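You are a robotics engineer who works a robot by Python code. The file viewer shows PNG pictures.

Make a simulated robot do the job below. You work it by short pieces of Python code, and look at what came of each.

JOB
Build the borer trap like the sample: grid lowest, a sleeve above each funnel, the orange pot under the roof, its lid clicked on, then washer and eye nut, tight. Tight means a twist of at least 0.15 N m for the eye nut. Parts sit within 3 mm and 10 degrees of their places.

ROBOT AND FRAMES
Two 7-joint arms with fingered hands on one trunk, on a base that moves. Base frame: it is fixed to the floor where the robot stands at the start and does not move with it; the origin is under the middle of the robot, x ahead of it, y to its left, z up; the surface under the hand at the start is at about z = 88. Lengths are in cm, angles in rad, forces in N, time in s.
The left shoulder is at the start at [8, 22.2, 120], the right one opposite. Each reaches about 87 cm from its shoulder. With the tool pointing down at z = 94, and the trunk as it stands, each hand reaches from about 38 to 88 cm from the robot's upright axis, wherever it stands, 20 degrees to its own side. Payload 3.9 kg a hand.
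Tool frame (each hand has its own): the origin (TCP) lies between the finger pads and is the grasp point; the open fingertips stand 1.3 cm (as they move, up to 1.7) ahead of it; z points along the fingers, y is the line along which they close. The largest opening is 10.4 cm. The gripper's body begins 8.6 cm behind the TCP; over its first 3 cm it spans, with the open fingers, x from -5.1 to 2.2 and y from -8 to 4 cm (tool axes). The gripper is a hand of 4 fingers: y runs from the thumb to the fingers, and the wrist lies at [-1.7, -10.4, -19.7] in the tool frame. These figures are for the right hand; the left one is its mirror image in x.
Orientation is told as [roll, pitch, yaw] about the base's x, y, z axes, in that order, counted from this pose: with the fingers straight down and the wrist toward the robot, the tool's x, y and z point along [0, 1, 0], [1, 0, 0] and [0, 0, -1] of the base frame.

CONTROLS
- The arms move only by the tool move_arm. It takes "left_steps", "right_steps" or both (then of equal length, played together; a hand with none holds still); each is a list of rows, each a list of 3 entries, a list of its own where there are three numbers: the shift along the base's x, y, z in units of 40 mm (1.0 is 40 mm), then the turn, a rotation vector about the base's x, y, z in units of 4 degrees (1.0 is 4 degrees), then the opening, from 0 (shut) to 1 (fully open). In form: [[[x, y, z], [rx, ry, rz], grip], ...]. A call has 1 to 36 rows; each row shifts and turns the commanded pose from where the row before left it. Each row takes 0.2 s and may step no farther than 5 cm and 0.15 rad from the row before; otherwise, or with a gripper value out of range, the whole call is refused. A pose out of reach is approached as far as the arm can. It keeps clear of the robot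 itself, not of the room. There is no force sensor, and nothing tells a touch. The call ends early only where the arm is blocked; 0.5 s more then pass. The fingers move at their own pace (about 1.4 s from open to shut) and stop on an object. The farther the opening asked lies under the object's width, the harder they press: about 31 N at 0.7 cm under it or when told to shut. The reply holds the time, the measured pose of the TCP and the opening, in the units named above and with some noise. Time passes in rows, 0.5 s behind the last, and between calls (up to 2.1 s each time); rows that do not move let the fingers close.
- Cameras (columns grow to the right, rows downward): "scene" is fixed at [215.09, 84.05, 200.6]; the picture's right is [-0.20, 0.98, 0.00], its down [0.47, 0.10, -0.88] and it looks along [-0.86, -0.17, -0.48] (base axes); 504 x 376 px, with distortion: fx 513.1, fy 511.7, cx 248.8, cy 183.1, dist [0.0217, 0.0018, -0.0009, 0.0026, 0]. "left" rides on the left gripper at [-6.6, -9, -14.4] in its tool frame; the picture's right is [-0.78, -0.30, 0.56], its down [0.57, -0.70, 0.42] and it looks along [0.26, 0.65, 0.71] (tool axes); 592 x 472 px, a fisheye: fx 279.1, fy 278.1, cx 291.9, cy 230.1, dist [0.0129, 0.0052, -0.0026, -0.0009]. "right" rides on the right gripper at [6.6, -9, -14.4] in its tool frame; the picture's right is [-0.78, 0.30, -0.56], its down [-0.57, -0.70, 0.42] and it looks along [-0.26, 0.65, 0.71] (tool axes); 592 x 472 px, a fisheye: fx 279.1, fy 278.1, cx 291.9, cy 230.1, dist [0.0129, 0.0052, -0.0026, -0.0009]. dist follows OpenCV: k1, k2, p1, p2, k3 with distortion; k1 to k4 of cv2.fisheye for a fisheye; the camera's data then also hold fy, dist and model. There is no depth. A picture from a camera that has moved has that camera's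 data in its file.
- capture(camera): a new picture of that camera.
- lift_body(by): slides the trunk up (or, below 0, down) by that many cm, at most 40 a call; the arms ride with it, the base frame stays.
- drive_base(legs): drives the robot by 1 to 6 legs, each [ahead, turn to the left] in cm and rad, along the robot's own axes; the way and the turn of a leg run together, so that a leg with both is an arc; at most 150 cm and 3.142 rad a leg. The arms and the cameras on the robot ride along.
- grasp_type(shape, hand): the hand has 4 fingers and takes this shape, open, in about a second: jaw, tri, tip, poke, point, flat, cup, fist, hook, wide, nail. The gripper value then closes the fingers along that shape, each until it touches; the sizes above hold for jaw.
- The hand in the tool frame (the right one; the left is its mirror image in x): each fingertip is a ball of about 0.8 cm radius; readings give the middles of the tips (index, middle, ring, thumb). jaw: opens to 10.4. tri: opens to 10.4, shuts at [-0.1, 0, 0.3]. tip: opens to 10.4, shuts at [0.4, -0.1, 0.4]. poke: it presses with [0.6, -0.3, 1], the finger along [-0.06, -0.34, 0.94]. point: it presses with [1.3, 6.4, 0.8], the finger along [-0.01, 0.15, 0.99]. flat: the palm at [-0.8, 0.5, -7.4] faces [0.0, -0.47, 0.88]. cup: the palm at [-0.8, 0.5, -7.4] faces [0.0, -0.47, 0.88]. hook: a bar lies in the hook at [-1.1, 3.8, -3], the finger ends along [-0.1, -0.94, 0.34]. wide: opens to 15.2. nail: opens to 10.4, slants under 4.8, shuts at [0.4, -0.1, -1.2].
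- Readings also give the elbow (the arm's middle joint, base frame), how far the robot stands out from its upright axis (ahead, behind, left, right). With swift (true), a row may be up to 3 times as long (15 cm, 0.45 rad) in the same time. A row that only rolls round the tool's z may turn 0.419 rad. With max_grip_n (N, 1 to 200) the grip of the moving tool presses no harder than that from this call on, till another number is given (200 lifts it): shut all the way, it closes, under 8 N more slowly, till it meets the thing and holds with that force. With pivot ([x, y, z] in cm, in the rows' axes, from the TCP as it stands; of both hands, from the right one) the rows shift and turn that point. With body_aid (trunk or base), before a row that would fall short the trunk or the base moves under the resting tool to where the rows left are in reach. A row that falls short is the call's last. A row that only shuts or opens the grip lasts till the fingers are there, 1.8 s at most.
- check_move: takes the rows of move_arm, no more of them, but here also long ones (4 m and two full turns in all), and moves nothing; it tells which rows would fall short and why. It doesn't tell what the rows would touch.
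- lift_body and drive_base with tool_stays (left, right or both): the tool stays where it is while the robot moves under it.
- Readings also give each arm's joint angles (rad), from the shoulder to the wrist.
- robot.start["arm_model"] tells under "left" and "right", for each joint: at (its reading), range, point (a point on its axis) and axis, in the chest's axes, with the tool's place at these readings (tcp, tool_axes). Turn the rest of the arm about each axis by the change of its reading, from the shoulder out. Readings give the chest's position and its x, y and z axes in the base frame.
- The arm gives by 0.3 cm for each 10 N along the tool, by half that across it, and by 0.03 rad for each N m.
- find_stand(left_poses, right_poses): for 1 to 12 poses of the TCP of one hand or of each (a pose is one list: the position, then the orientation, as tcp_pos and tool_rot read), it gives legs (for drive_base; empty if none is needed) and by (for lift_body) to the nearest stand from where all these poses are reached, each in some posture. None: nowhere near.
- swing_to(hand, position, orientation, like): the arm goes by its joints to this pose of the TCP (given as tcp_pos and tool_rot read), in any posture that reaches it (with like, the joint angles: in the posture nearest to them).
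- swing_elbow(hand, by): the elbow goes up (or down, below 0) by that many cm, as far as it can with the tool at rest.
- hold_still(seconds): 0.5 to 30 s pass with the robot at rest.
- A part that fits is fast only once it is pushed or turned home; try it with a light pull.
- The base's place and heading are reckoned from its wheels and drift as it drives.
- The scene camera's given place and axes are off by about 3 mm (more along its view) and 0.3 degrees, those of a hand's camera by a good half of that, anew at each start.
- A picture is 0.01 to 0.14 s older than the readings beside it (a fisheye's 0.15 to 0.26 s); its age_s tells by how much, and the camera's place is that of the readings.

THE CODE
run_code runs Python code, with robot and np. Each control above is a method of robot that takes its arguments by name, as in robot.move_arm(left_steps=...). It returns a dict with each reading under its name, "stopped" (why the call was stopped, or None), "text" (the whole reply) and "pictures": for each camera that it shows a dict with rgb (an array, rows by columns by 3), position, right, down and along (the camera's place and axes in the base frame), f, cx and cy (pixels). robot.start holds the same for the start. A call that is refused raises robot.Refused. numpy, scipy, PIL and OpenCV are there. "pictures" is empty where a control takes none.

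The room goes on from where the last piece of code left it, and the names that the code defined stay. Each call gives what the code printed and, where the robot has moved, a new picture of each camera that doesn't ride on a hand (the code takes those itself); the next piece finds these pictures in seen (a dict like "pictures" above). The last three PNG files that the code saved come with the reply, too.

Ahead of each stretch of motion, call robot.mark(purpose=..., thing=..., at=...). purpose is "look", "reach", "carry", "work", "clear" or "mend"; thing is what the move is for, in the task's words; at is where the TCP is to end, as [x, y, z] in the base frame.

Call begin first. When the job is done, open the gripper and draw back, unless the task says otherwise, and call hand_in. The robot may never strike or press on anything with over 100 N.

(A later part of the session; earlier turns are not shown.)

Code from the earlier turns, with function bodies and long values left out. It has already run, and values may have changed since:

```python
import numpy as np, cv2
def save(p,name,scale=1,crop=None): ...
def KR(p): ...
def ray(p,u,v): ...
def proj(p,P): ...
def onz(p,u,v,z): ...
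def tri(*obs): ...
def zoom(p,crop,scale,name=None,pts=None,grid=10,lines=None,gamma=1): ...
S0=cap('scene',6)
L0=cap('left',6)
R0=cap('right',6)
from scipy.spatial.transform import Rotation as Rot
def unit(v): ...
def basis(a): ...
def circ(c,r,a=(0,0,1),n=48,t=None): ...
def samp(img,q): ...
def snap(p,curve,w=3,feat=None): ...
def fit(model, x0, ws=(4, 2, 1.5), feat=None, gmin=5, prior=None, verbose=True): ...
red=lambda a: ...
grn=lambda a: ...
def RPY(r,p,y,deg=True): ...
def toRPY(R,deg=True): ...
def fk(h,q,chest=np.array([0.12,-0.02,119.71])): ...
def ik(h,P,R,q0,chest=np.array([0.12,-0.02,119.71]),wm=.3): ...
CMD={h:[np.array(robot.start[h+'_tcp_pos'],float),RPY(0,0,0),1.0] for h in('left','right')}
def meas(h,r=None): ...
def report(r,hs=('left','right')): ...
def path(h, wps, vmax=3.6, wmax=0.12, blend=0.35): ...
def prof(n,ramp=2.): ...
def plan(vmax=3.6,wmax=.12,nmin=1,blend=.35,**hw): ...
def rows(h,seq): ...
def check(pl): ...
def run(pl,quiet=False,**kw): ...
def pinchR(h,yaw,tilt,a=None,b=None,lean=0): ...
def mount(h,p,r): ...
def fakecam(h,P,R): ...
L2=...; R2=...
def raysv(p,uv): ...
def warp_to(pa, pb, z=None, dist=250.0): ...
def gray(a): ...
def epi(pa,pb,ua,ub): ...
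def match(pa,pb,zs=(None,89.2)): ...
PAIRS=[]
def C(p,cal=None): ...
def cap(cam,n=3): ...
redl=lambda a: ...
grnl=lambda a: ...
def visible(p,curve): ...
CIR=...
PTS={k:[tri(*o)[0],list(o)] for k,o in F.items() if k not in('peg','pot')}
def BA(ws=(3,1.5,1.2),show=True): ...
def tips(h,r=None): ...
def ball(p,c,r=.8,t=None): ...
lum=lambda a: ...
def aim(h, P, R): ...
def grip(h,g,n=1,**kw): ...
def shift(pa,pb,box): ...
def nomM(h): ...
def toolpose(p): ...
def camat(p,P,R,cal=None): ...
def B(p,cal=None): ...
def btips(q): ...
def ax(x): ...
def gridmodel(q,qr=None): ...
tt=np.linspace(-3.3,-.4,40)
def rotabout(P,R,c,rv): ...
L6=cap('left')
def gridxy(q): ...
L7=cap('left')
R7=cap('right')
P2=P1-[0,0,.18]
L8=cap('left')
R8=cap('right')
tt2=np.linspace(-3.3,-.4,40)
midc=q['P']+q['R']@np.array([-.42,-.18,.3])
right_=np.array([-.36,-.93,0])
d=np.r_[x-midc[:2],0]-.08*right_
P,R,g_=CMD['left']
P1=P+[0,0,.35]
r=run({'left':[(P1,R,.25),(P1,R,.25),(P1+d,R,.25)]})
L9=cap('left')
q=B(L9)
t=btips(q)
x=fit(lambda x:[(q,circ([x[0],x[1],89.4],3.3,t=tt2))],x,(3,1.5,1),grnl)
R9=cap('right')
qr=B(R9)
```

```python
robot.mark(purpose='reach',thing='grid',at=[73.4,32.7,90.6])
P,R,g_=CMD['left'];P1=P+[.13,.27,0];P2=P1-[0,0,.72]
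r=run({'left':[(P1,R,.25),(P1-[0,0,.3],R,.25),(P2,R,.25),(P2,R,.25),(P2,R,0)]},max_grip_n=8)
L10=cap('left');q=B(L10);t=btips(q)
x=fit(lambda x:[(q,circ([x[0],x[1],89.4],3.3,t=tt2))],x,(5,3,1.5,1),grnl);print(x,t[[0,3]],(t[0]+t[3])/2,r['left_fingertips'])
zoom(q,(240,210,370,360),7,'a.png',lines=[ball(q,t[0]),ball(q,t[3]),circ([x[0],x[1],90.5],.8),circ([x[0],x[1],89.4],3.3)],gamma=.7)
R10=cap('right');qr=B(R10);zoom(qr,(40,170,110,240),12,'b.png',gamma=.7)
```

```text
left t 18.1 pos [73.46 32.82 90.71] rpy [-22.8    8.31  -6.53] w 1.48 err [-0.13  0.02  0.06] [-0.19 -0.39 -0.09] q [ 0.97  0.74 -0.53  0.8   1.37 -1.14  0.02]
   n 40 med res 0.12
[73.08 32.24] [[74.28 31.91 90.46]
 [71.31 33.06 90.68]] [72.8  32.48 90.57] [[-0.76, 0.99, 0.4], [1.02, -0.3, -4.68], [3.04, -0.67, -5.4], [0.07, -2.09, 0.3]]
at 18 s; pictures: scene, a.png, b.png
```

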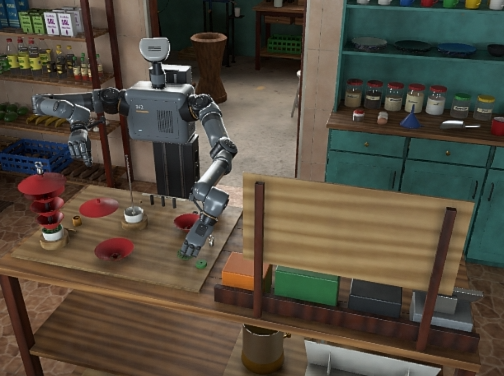

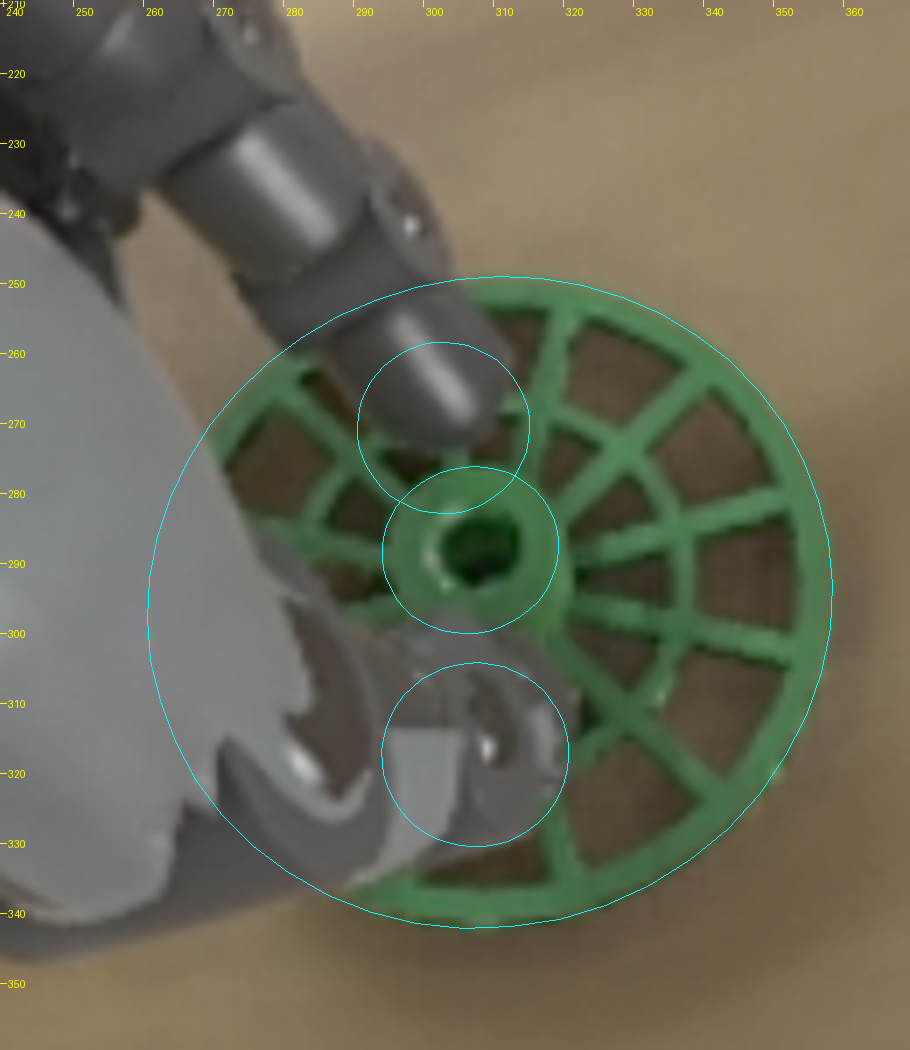

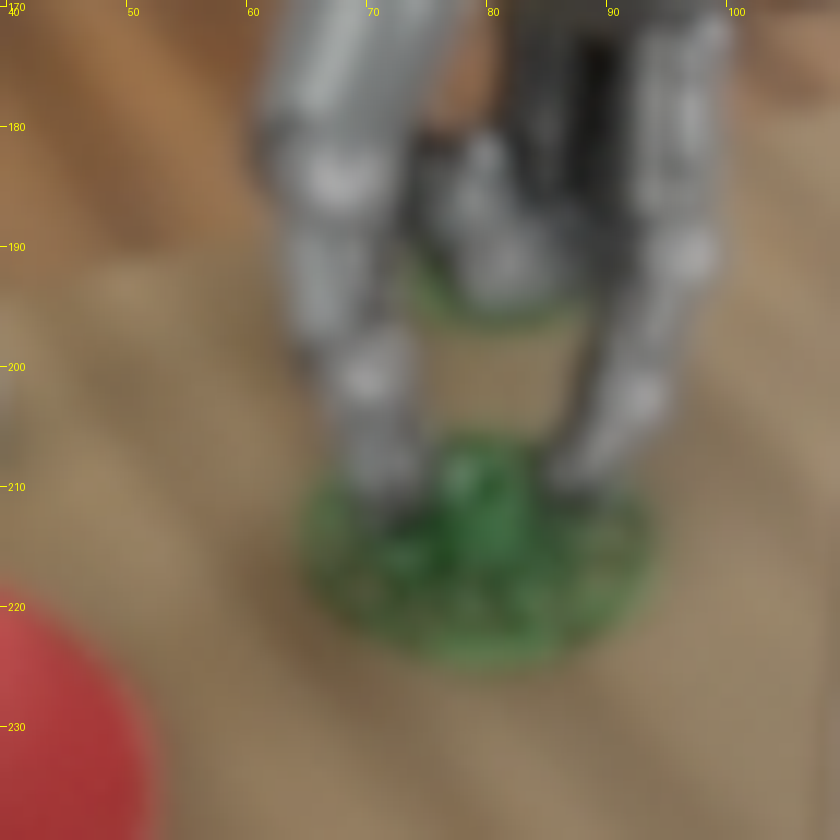

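```python
L11=cap('left');q=B(L11);t=btips(q)
zoom(q,(240,210,370,360),7,'a.png',lines=[ball(q,t[0]),ball(q,t[3])],gamma=.7)
R11=cap('right');qr=B(R11);zoom(qr,(40,170,110,240),12,'b.png',gamma=.7)
print(L11['position'],L10['position'])
```

```text
[ 66.76  33.16 107.59] [ 66.76  33.16 107.59]
at 18 s; pictures: a.png, b.png
```

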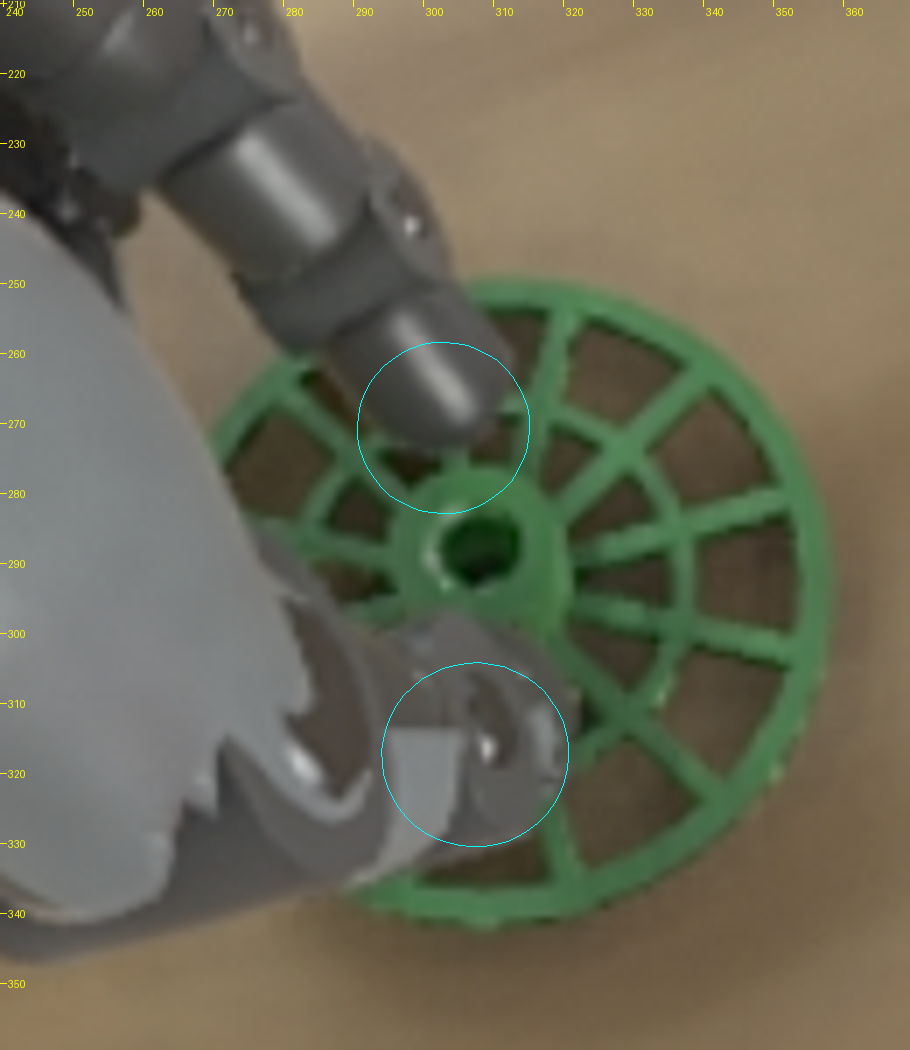

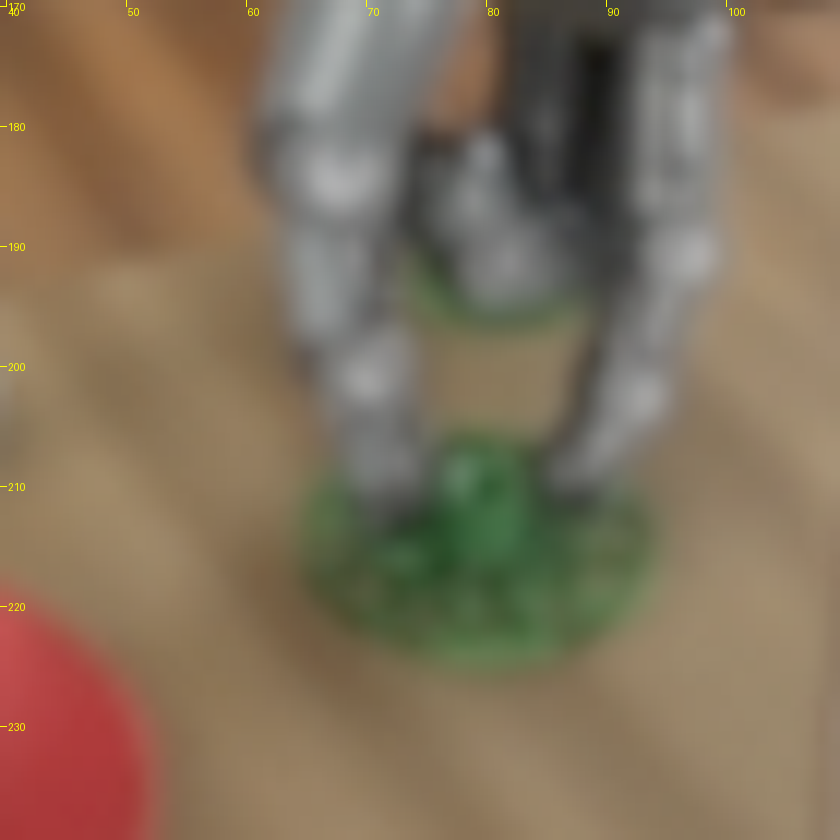

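```python
r=grip('left',0,4,max_grip_n=12)
L11=cap('left');q=B(L11);t=btips(q)
x=fit(lambda x:[(q,circ([x[0],x[1],89.4],3.3,t=tt2))],x,(5,3,1.5,1),grnl);print(x,t[[0,3]],(t[0]+t[3])/2,r['left_fingertips'])
zoom(q,(240,210,370,360),7,'a.png',lines=[ball(q,t[0]),ball(q,t[3]),circ([x[0],x[1],90.5],.8),circ([x[0],x[1],89.4],3.3)],gamma=.7)
R11=cap('right');qr=B(R11);zoom(qr,(40,170,110,240),12,'b.png',gamma=.7)
```

```text
left t 19.4 pos [73.52 32.71 90.63] rpy [-22.8    8.42  -6.53] w 1.09 err [-0.07 -0.09 -0.02] [-0.18 -0.28 -0.09] q [ 0.97  0.74 -0.53  0.8   1.37 -1.14  0.02]
   n 40 med res 0.05
[73.07 32.16] [[74.13 31.93 90.4 ]
 [71.7  32.93 90.54]] [72.91 32.43 90.47] [[-0.71, 0.8, 0.42], [1.13, -0.33, -5.41], [3.0, -0.72, -6.13], [0.05, -1.72, 0.35]]
at 19 s; pictures: scene, a.png, b.png
```

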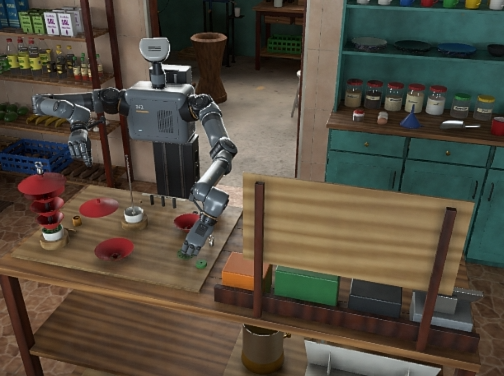

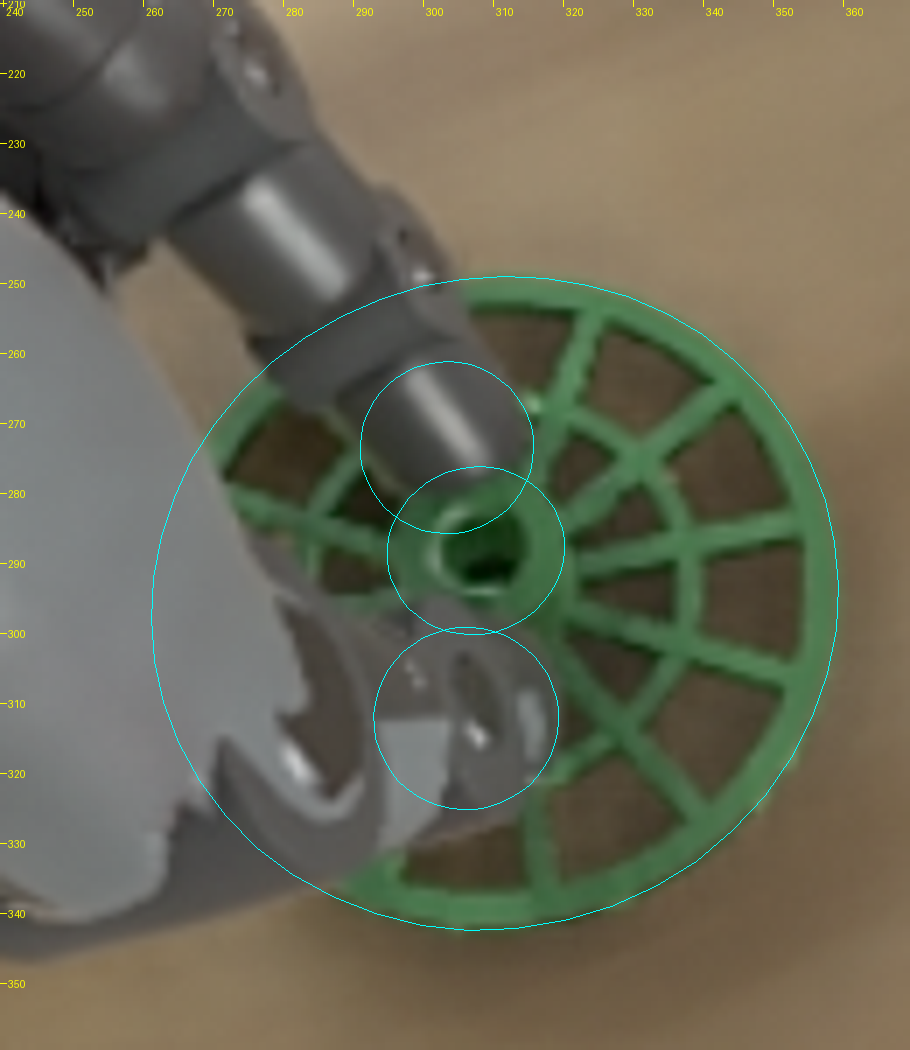

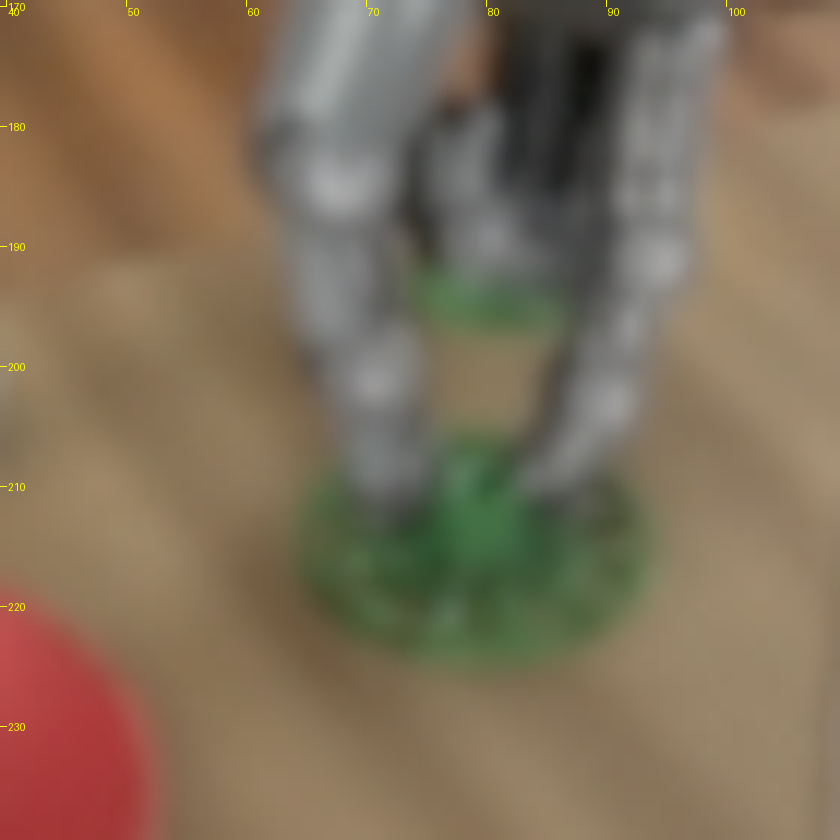

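```python
def settle(pl,n=2): return {h:s+[s[-1]]*n for h,s in pl.items()}
robot.mark(purpose='carry',thing='grid',at=[58.9,6.7,122])
P,R,g_=CMD['left']
r=run(settle(plan(vmax=1.3,left=[(P+[0,0,4],R,0)]),1))
L12=cap('left');q=B(L12);t=btips(q);print(r['left_fingertips'])
zoom(q,(240,210,370,360),7,'a.png',lines=[ball(q,t[0]),ball(q,t[3])],gamma=.7)
R12=cap('right');qr=B(R12);zoom(qr,(40,160,110,240),12,'b.png',gamma=.7)
```

```text
left t 21.0 pos [73.57 32.85 94.52] rpy [-22.8    8.42  -6.53] w 1.07 err [-0.02  0.05 -0.13] [-0.18 -0.28 -0.09] q [ 0.99  0.79 -0.52  0.88  1.36 -1.2   0.08]
[[-0.71, 0.8, 0.42], [1.09, -0.31, -5.62], [3.02, -0.49, -6.32], [-0.01, -1.78, 0.3]]
at 21 s; pictures: scene, a.png, b.png
```

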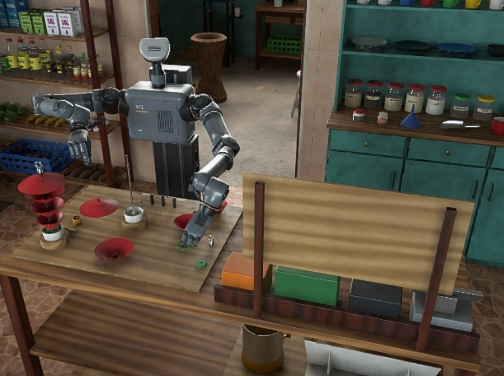

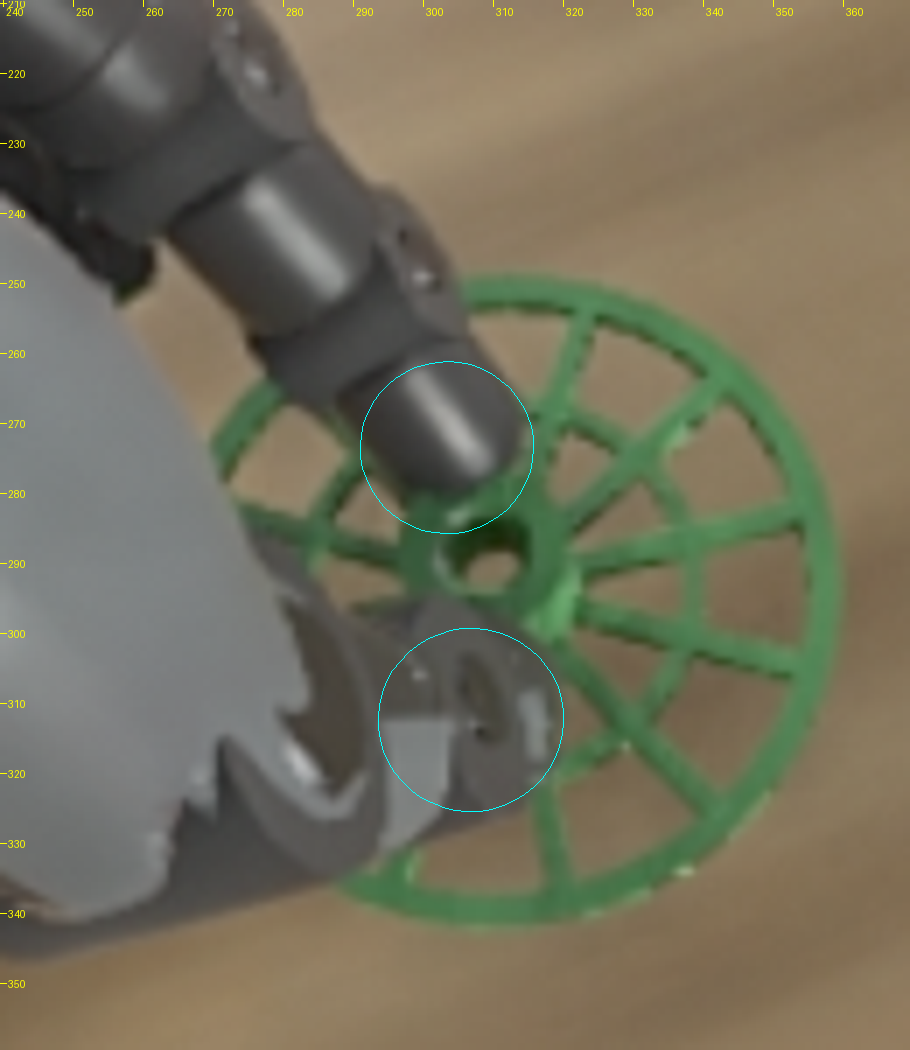

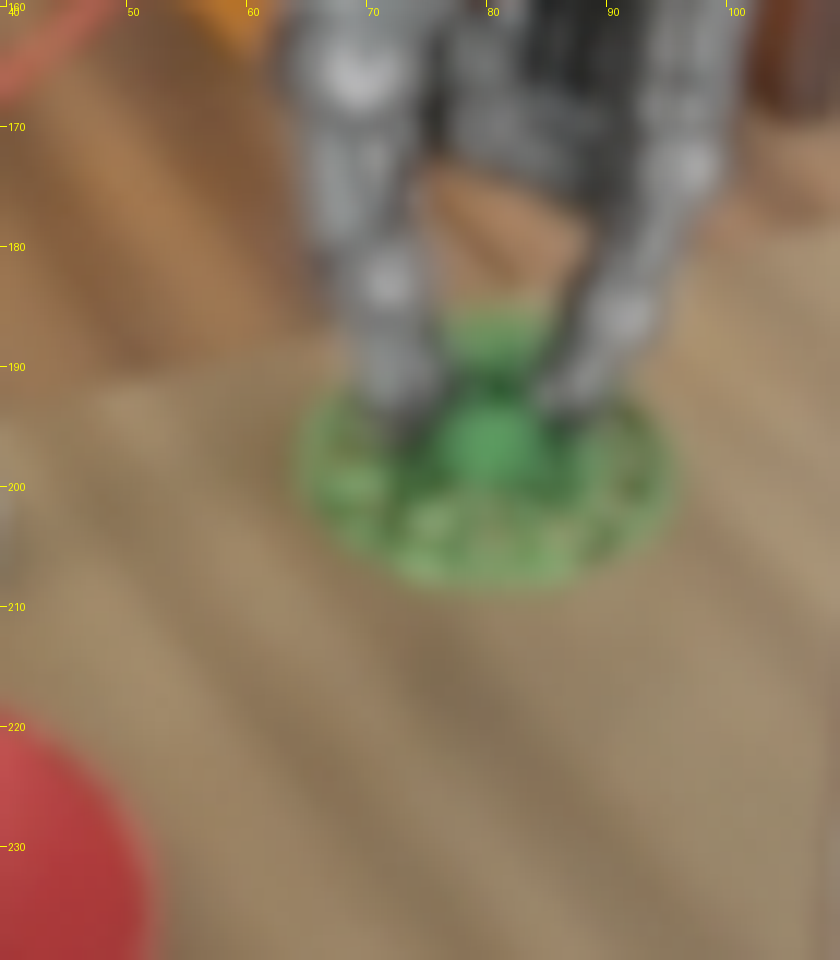

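```python
def arc_toward(p,c,a,r,lo,hi,n=30):
    # arc of the circle, angles measured from the direction toward the camera
    e1,e2=basis(a);d=p['position']-c;t0=np.arctan2(d@e2,d@e1);return circ(c,r,a,t=t0+np.radians(np.linspace(lo,hi,n)))
def gridm(q,qr=None,off=(0,0)):
    def f(x):
        a=ax(x);c=x[:3];o=[(q,arc_toward(q,c,a,3.3,-25,165,50),grnl)]
        if qr is not None:o.append((qr,arc_toward(qr,c,a,3.33,-110,110,40),grnl))
        return o
    return f
q11=B(L11);x11=fit(gridm(q11),[73.07,32.16,89.4,0,0],(2,1));print('on table',x11)
q=B(L12);qr=B(R12)
x=fit(gridm(q),[73.1,32.25,93.3,0,0],(3,2,1));print(x)
x2=fit(gridm(q,qr),x,(3,2,1));print(x2)
for xx_,qq in((x11,q11),(x,q),(x2,q)):print('tool',qq['R'].T@(xx_[:3]-qq['P']),qq['R'].T@ax(xx_))
ls=[circ(x2[:3],3.3,ax(x2)),circ(x2[:3]+1.1*ax(x2),.8,ax(x2)),circ(x2[:3]+1.1*ax(x2),.42,ax(x2)),circ(x2[:3]-.15*ax(x2),.42,ax(x2))]
zoom(q,(270,240,370,350),9,'a.png',lines=ls,gamma=.7);zoom(qr,(50,170,110,220),12,'b.png',lines=ls,gamma=.7)
```

```text
n 50 med res 0.06
on table [73.1  32.13 89.26 -0.02  0.  ]
   n 50 med res 0.08
[73.15 32.21 93.09 -0.04  0.01]
   n 90 med res 0.14
[73.15 32.19 93.11 -0.05 -0.02]
tool [-0.14 -0.06  1.57] [-0.38 -0.16 -0.91]
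tool [-0.14 -0.05  1.63] [-0.37 -0.18 -0.91]
tool [-0.17 -0.05  1.62] [-0.41 -0.19 -0.89]
at 21 s; pictures: a.png, b.png
```

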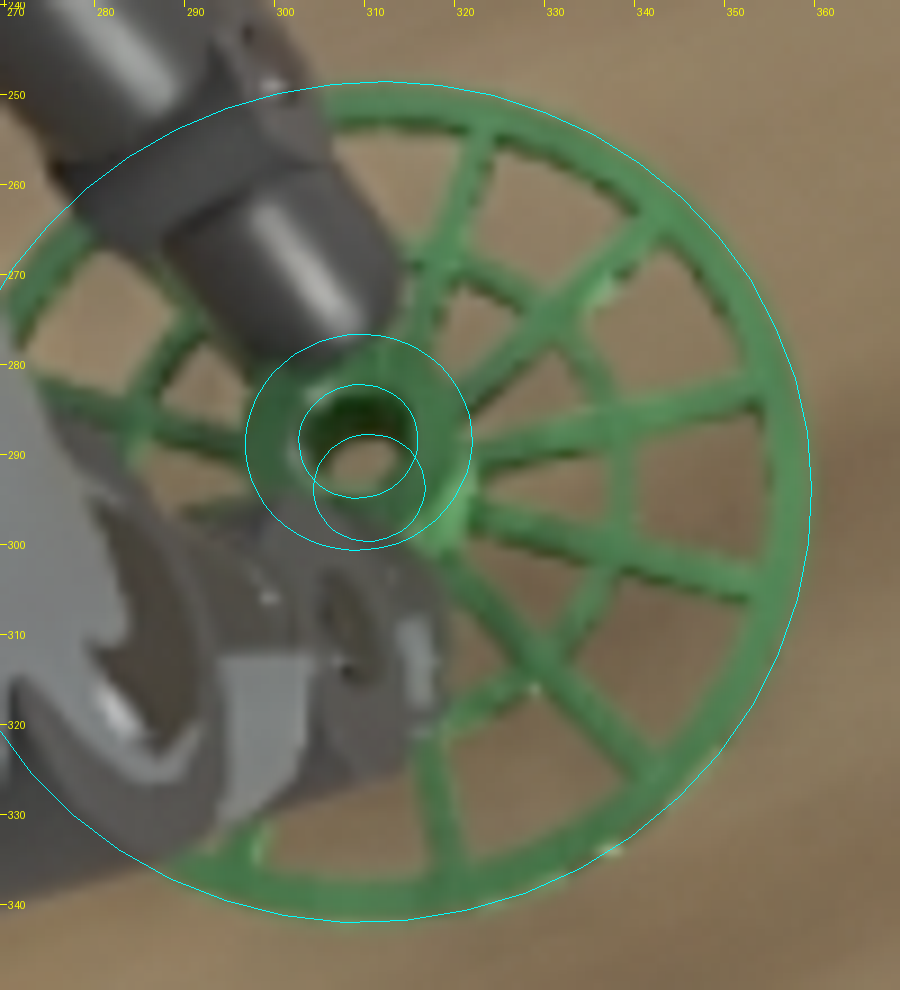

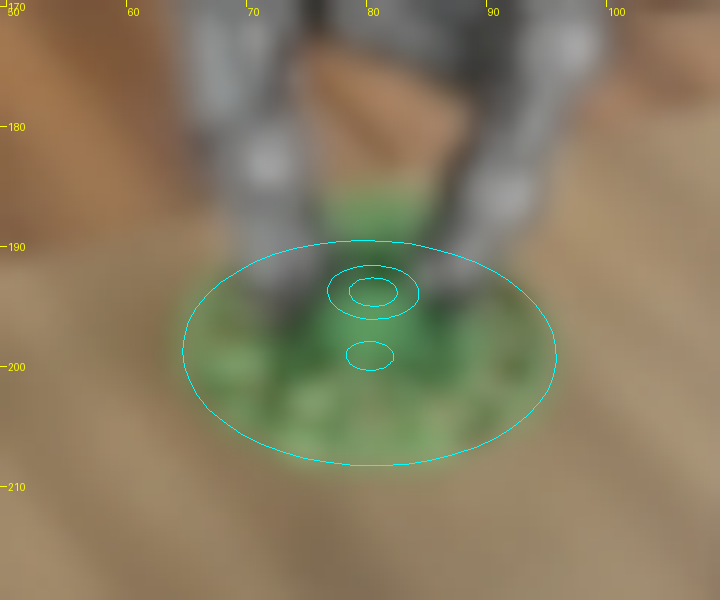

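```python
HELD={}
def Rz(d): return Rot.from_euler('z',d,degrees=True).as_matrix()
def level(R,a):
    # least turn that makes the tool-frame axis a vertical
    v=R@unit(a);k=np.cross(v,[0,0,1.]);s=np.linalg.norm(k)
    return R if s<1e-9 else Rot.from_rotvec(k/s*np.arctan2(s,v[2])).as_matrix()@R
HELD['left']=(np.array([-.14,-.05,1.61]),unit([-.39,-.16,-.91]))
ROD=np.array([58.9,6.66,119.4])
c,a=HELD['left'];R=level(Rz(-15)@meas('left')[1],a);P=ROD+[0,0,1.5]-R@c
P,R=aim('left',P,R)
P0=CMD['left'][0]
pl=settle(plan(vmax=3,blend=.5,left=[([69,25,116],Rz(8)@R,0),(P+[2.5,7,1.8],R,0),(P,R,0)]),2)
r=check(pl)
if 'every row' in r['text']:
    r=run(pl);print(r['left_fingertips'])
    L13=cap('left',4);R13=cap('right',4);save(L13,'l.png',2);save(R13,'r.png',2)
```

```text
rows 20 every row is in reach
left fingertips at the last pose, as now bent (base frame): [[59.8, 6.2, 122.1], [61.1, 10.0, 127.0], [61.6, 12.0, 127.0], [57.7, 7.8, 122.4]]
left t 25.1 pos [ 59.21   7.06 122.58] rpy [-23.49   9.57 -21.6 ] w 1.01 err [-0.24 -0.16  0.15] [-0.3   0.19 -0.05] q [ 1.26  0.83 -0.47  1.67  1.49 -1.66  0.8 ]
[[-0.69, 0.66, 0.33], [1.11, -0.19, -5.73], [3.03, -0.33, -6.22], [-0.01, -1.78, 0.3]]
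at 25 s; pictures: scene, l.png, r.png
```

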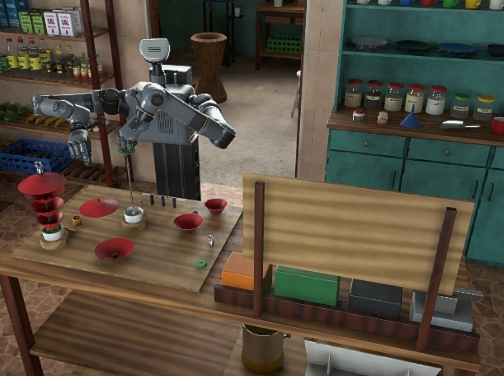

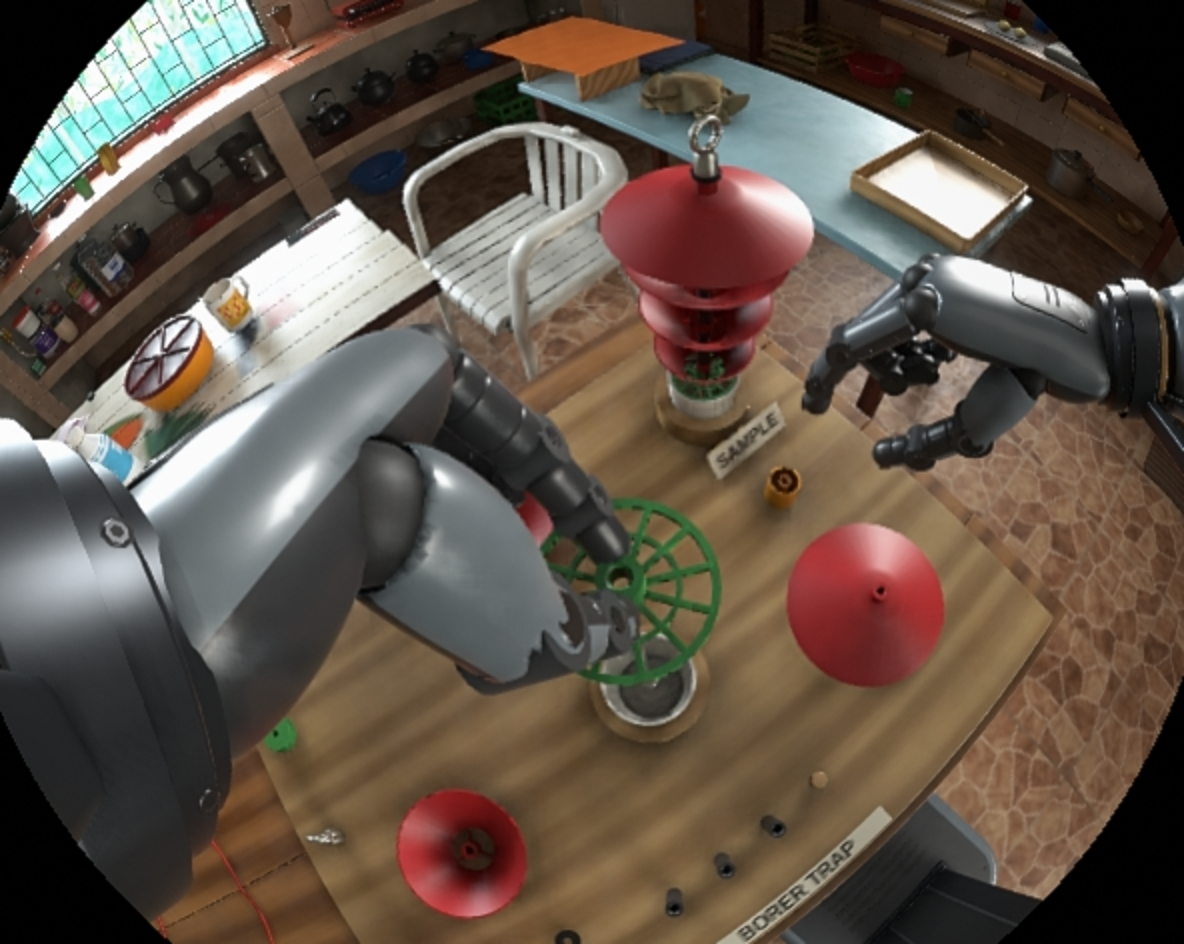

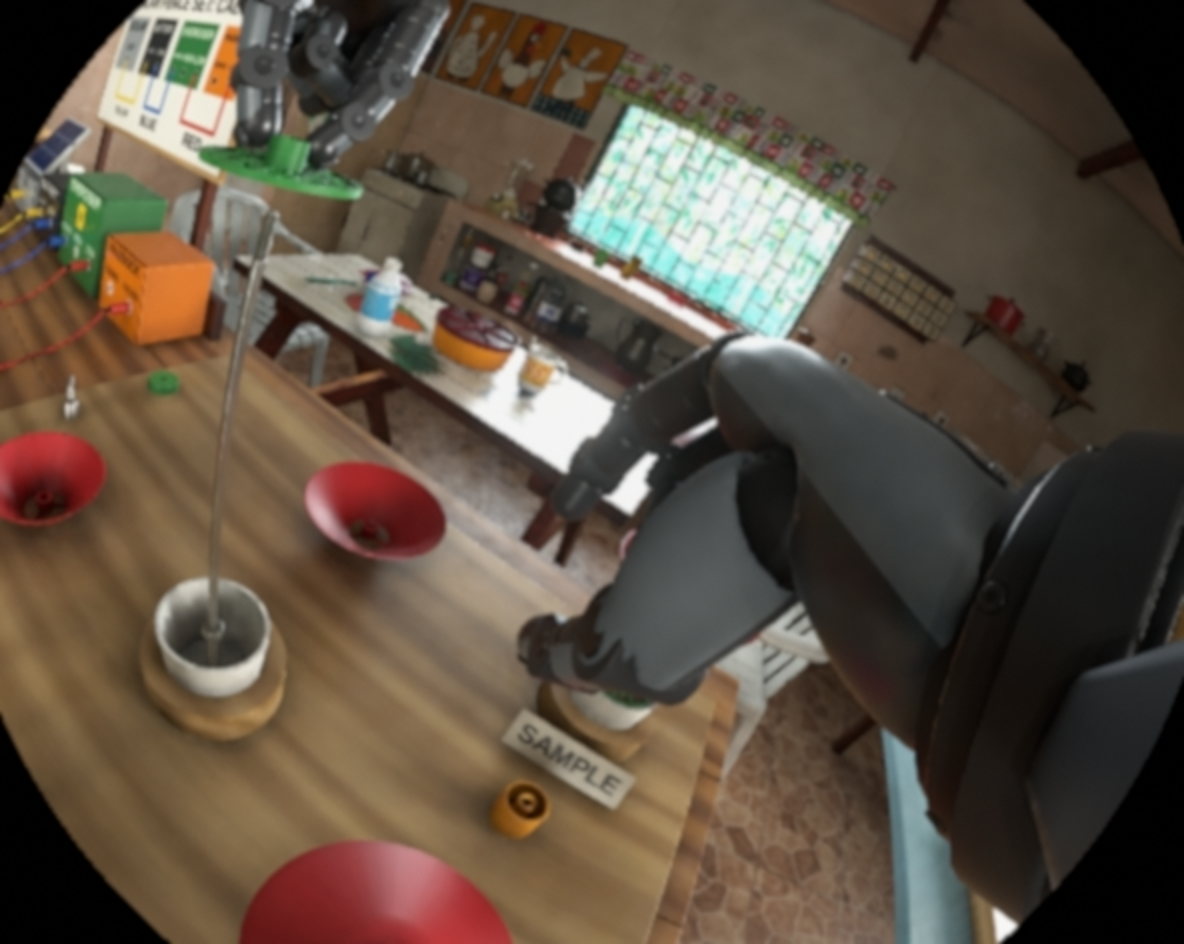

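```python
q=B(L13);qr=B(R13)
c,a=HELD['left'];cw=q['P']+q['R']@c;aw=q['R']@a
x=fit(gridm(q),np.r_[cw,aw[:2]],(3,2,1));print(x,'tool',q['R'].T@(x[:3]-q['P']),q['R'].T@ax(x))
ls=[circ(x[:3],3.3,ax(x)),circ(x[:3]+1.1*ax(x),.8,ax(x)),circ(x[:3]+1.1*ax(x),.42,ax(x)),[ROD-[0,0,k] for k in range(25)]]
zoom(q,(270,240,370,380),8,'a.png',lines=ls,gamma=.7);zoom(qr,(90,0,230,140),8,'b.png',lines=ls,gamma=.7)
zoom(q,(390,120,592,260),6,'c.png',gamma=.6)
```

```text
n 50 med res 0.11
[ 58.61   6.39 120.95  -0.05   0.05] tool [-0.13  0.    1.82] [-0.36 -0.23 -0.9 ]
at 25 s; pictures: a.png, b.png, c.png
```

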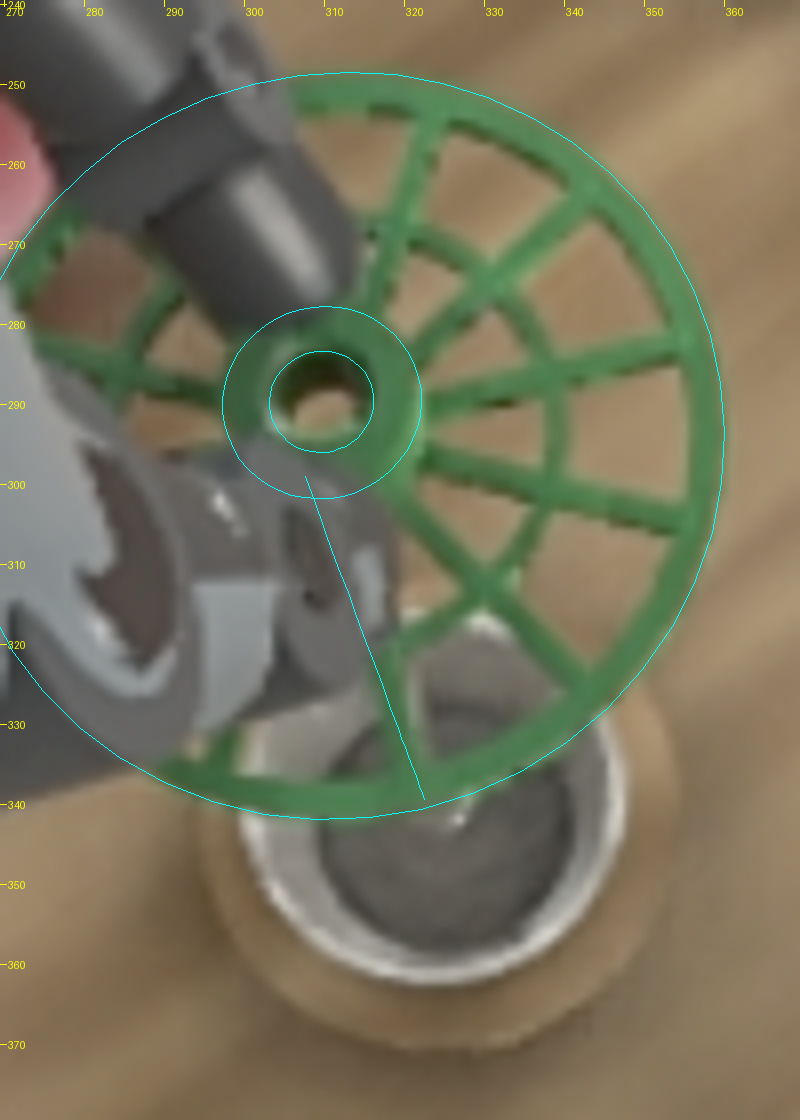

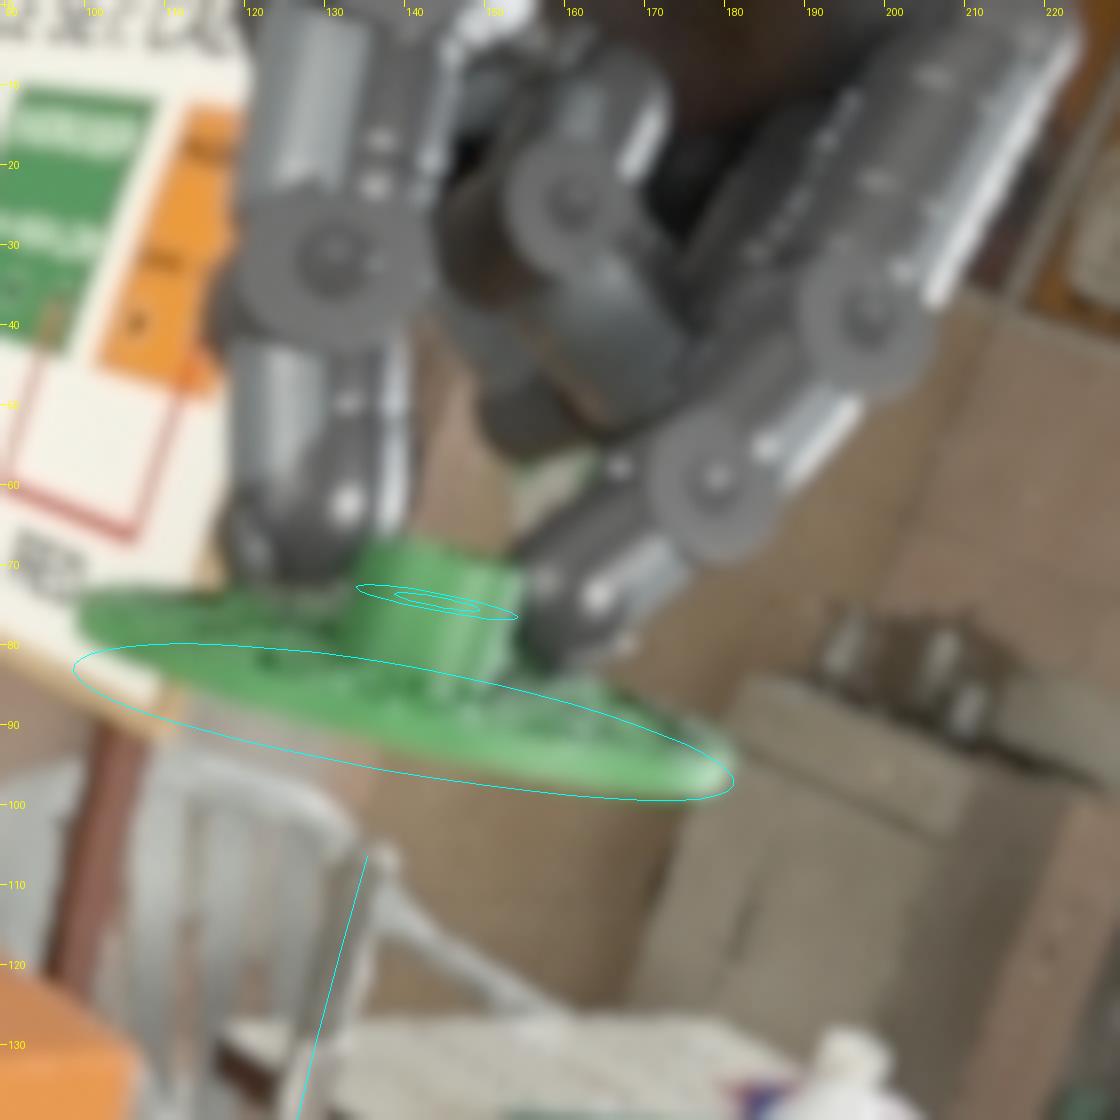

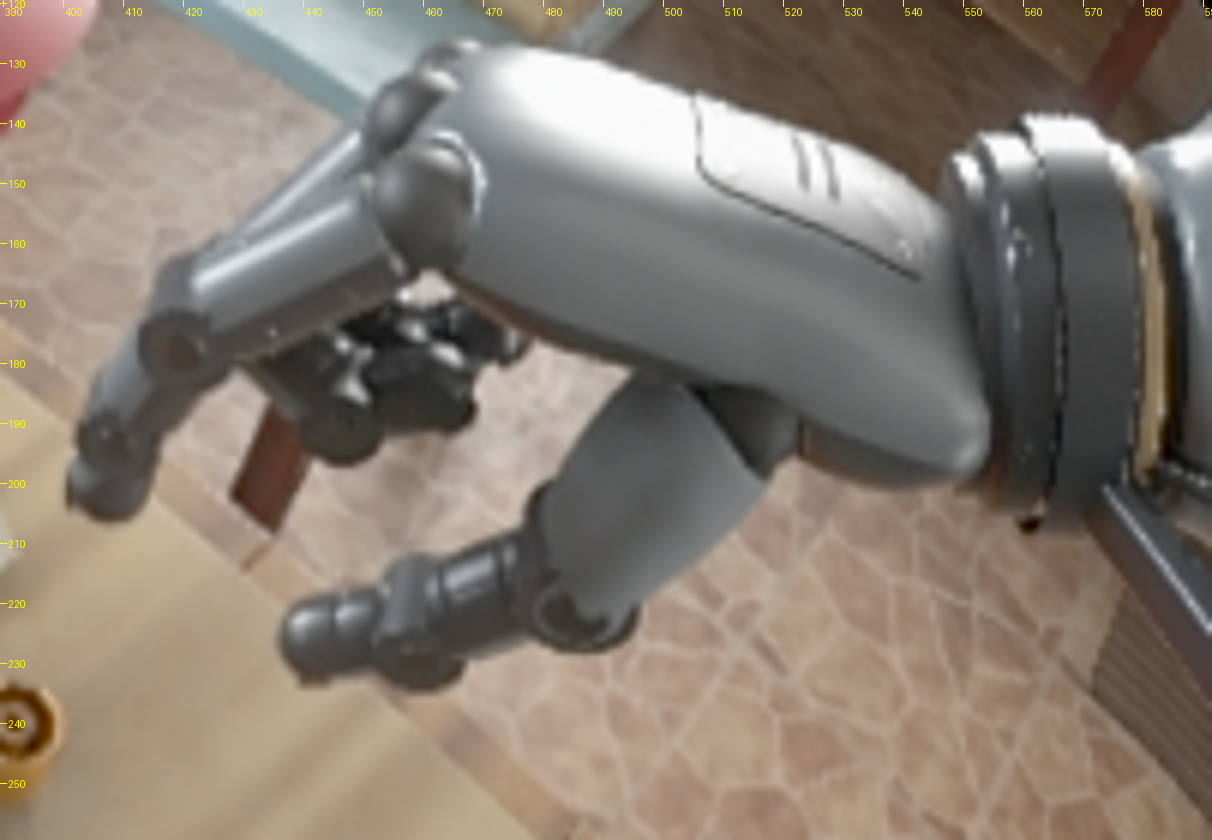

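```python
def perturb(q,d):
    # d: shift (cm) and turn (deg) in base axes, about the camera
    o=dict(q);o['position']=q['position']+d[:3];R=KR(q)[1]@Rot.from_rotvec(np.radians(d[3:])).as_matrix().T;o['right'],o['down'],o['along']=R;return o
def rodedges(q,r0,r1,r,z0,z1,n=30):
    z=np.linspace(z0,z1,n);c=r0+(r1-r0)*((z-r0[2])/(r1[2]-r0[2]))[:,None];s=unit(np.cross(r1-r0,r1-q['position']))
    return [c+s*r,c-s*r]
# cup rim: outer edge on the far side, inner edge on the near side
def cupcurves(q,c,ro,ri):
    return [arc_toward(q,c,(0,0,1),ro,105,255,24),arc_toward(q,c,(0,0,1),ri,-65,65,22)]
blue=lambda a:a[...,2]
KF=[L0,R0,L2,R2,L13,R13,L9]
PAIRS=[pp for pp in PAIRS if len(pp[2])>8]
for a,b in((L13,L0),(L13,L2),(L13,R0),(L13,R13),(R13,R0),(L9,L13),(L9,L0),(L9,L2)):
    A_,B_=match(a,b);print(len(A_),end=' ')
    if len(A_)>8:PAIRS.append((a,b,A_,B_))
CIR['med'][2]=[L0,R0,L2,R2,L13,R13,L9];CIR['large'][2]=[L0,R0,L2,R2,S0,R13,L9];CIR['roof'][2]=[L0,R0,R2,S0,L13,R13]
CIR.pop('grid',None)
q=B(L13);print([ (k,proj(q,PTS[k][0]).round(1).tolist()) for k in('s1','s2','s3','med','lid','washer')])
zoom(q,(190,370,430,472),5,'a.png',gamma=.7,pts=[PTS[k][0] for k in('s1','s2','s3','med')])
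zoom(q,(290,40,480,350),4,'b.png',gamma=.7)
```

```text
85 23 72 25 60 7 17 152 [('s1', [335.6, 454.7]), ('s2', [361.8, 435.4]), ('s3', [387.2, 414.7]), ('med', [232.8, 425.8]), ('lid', [135.8, 367.0]), ('washer', [282.0, 471.3])]
at 25 s; pictures: a.png, b.png
```

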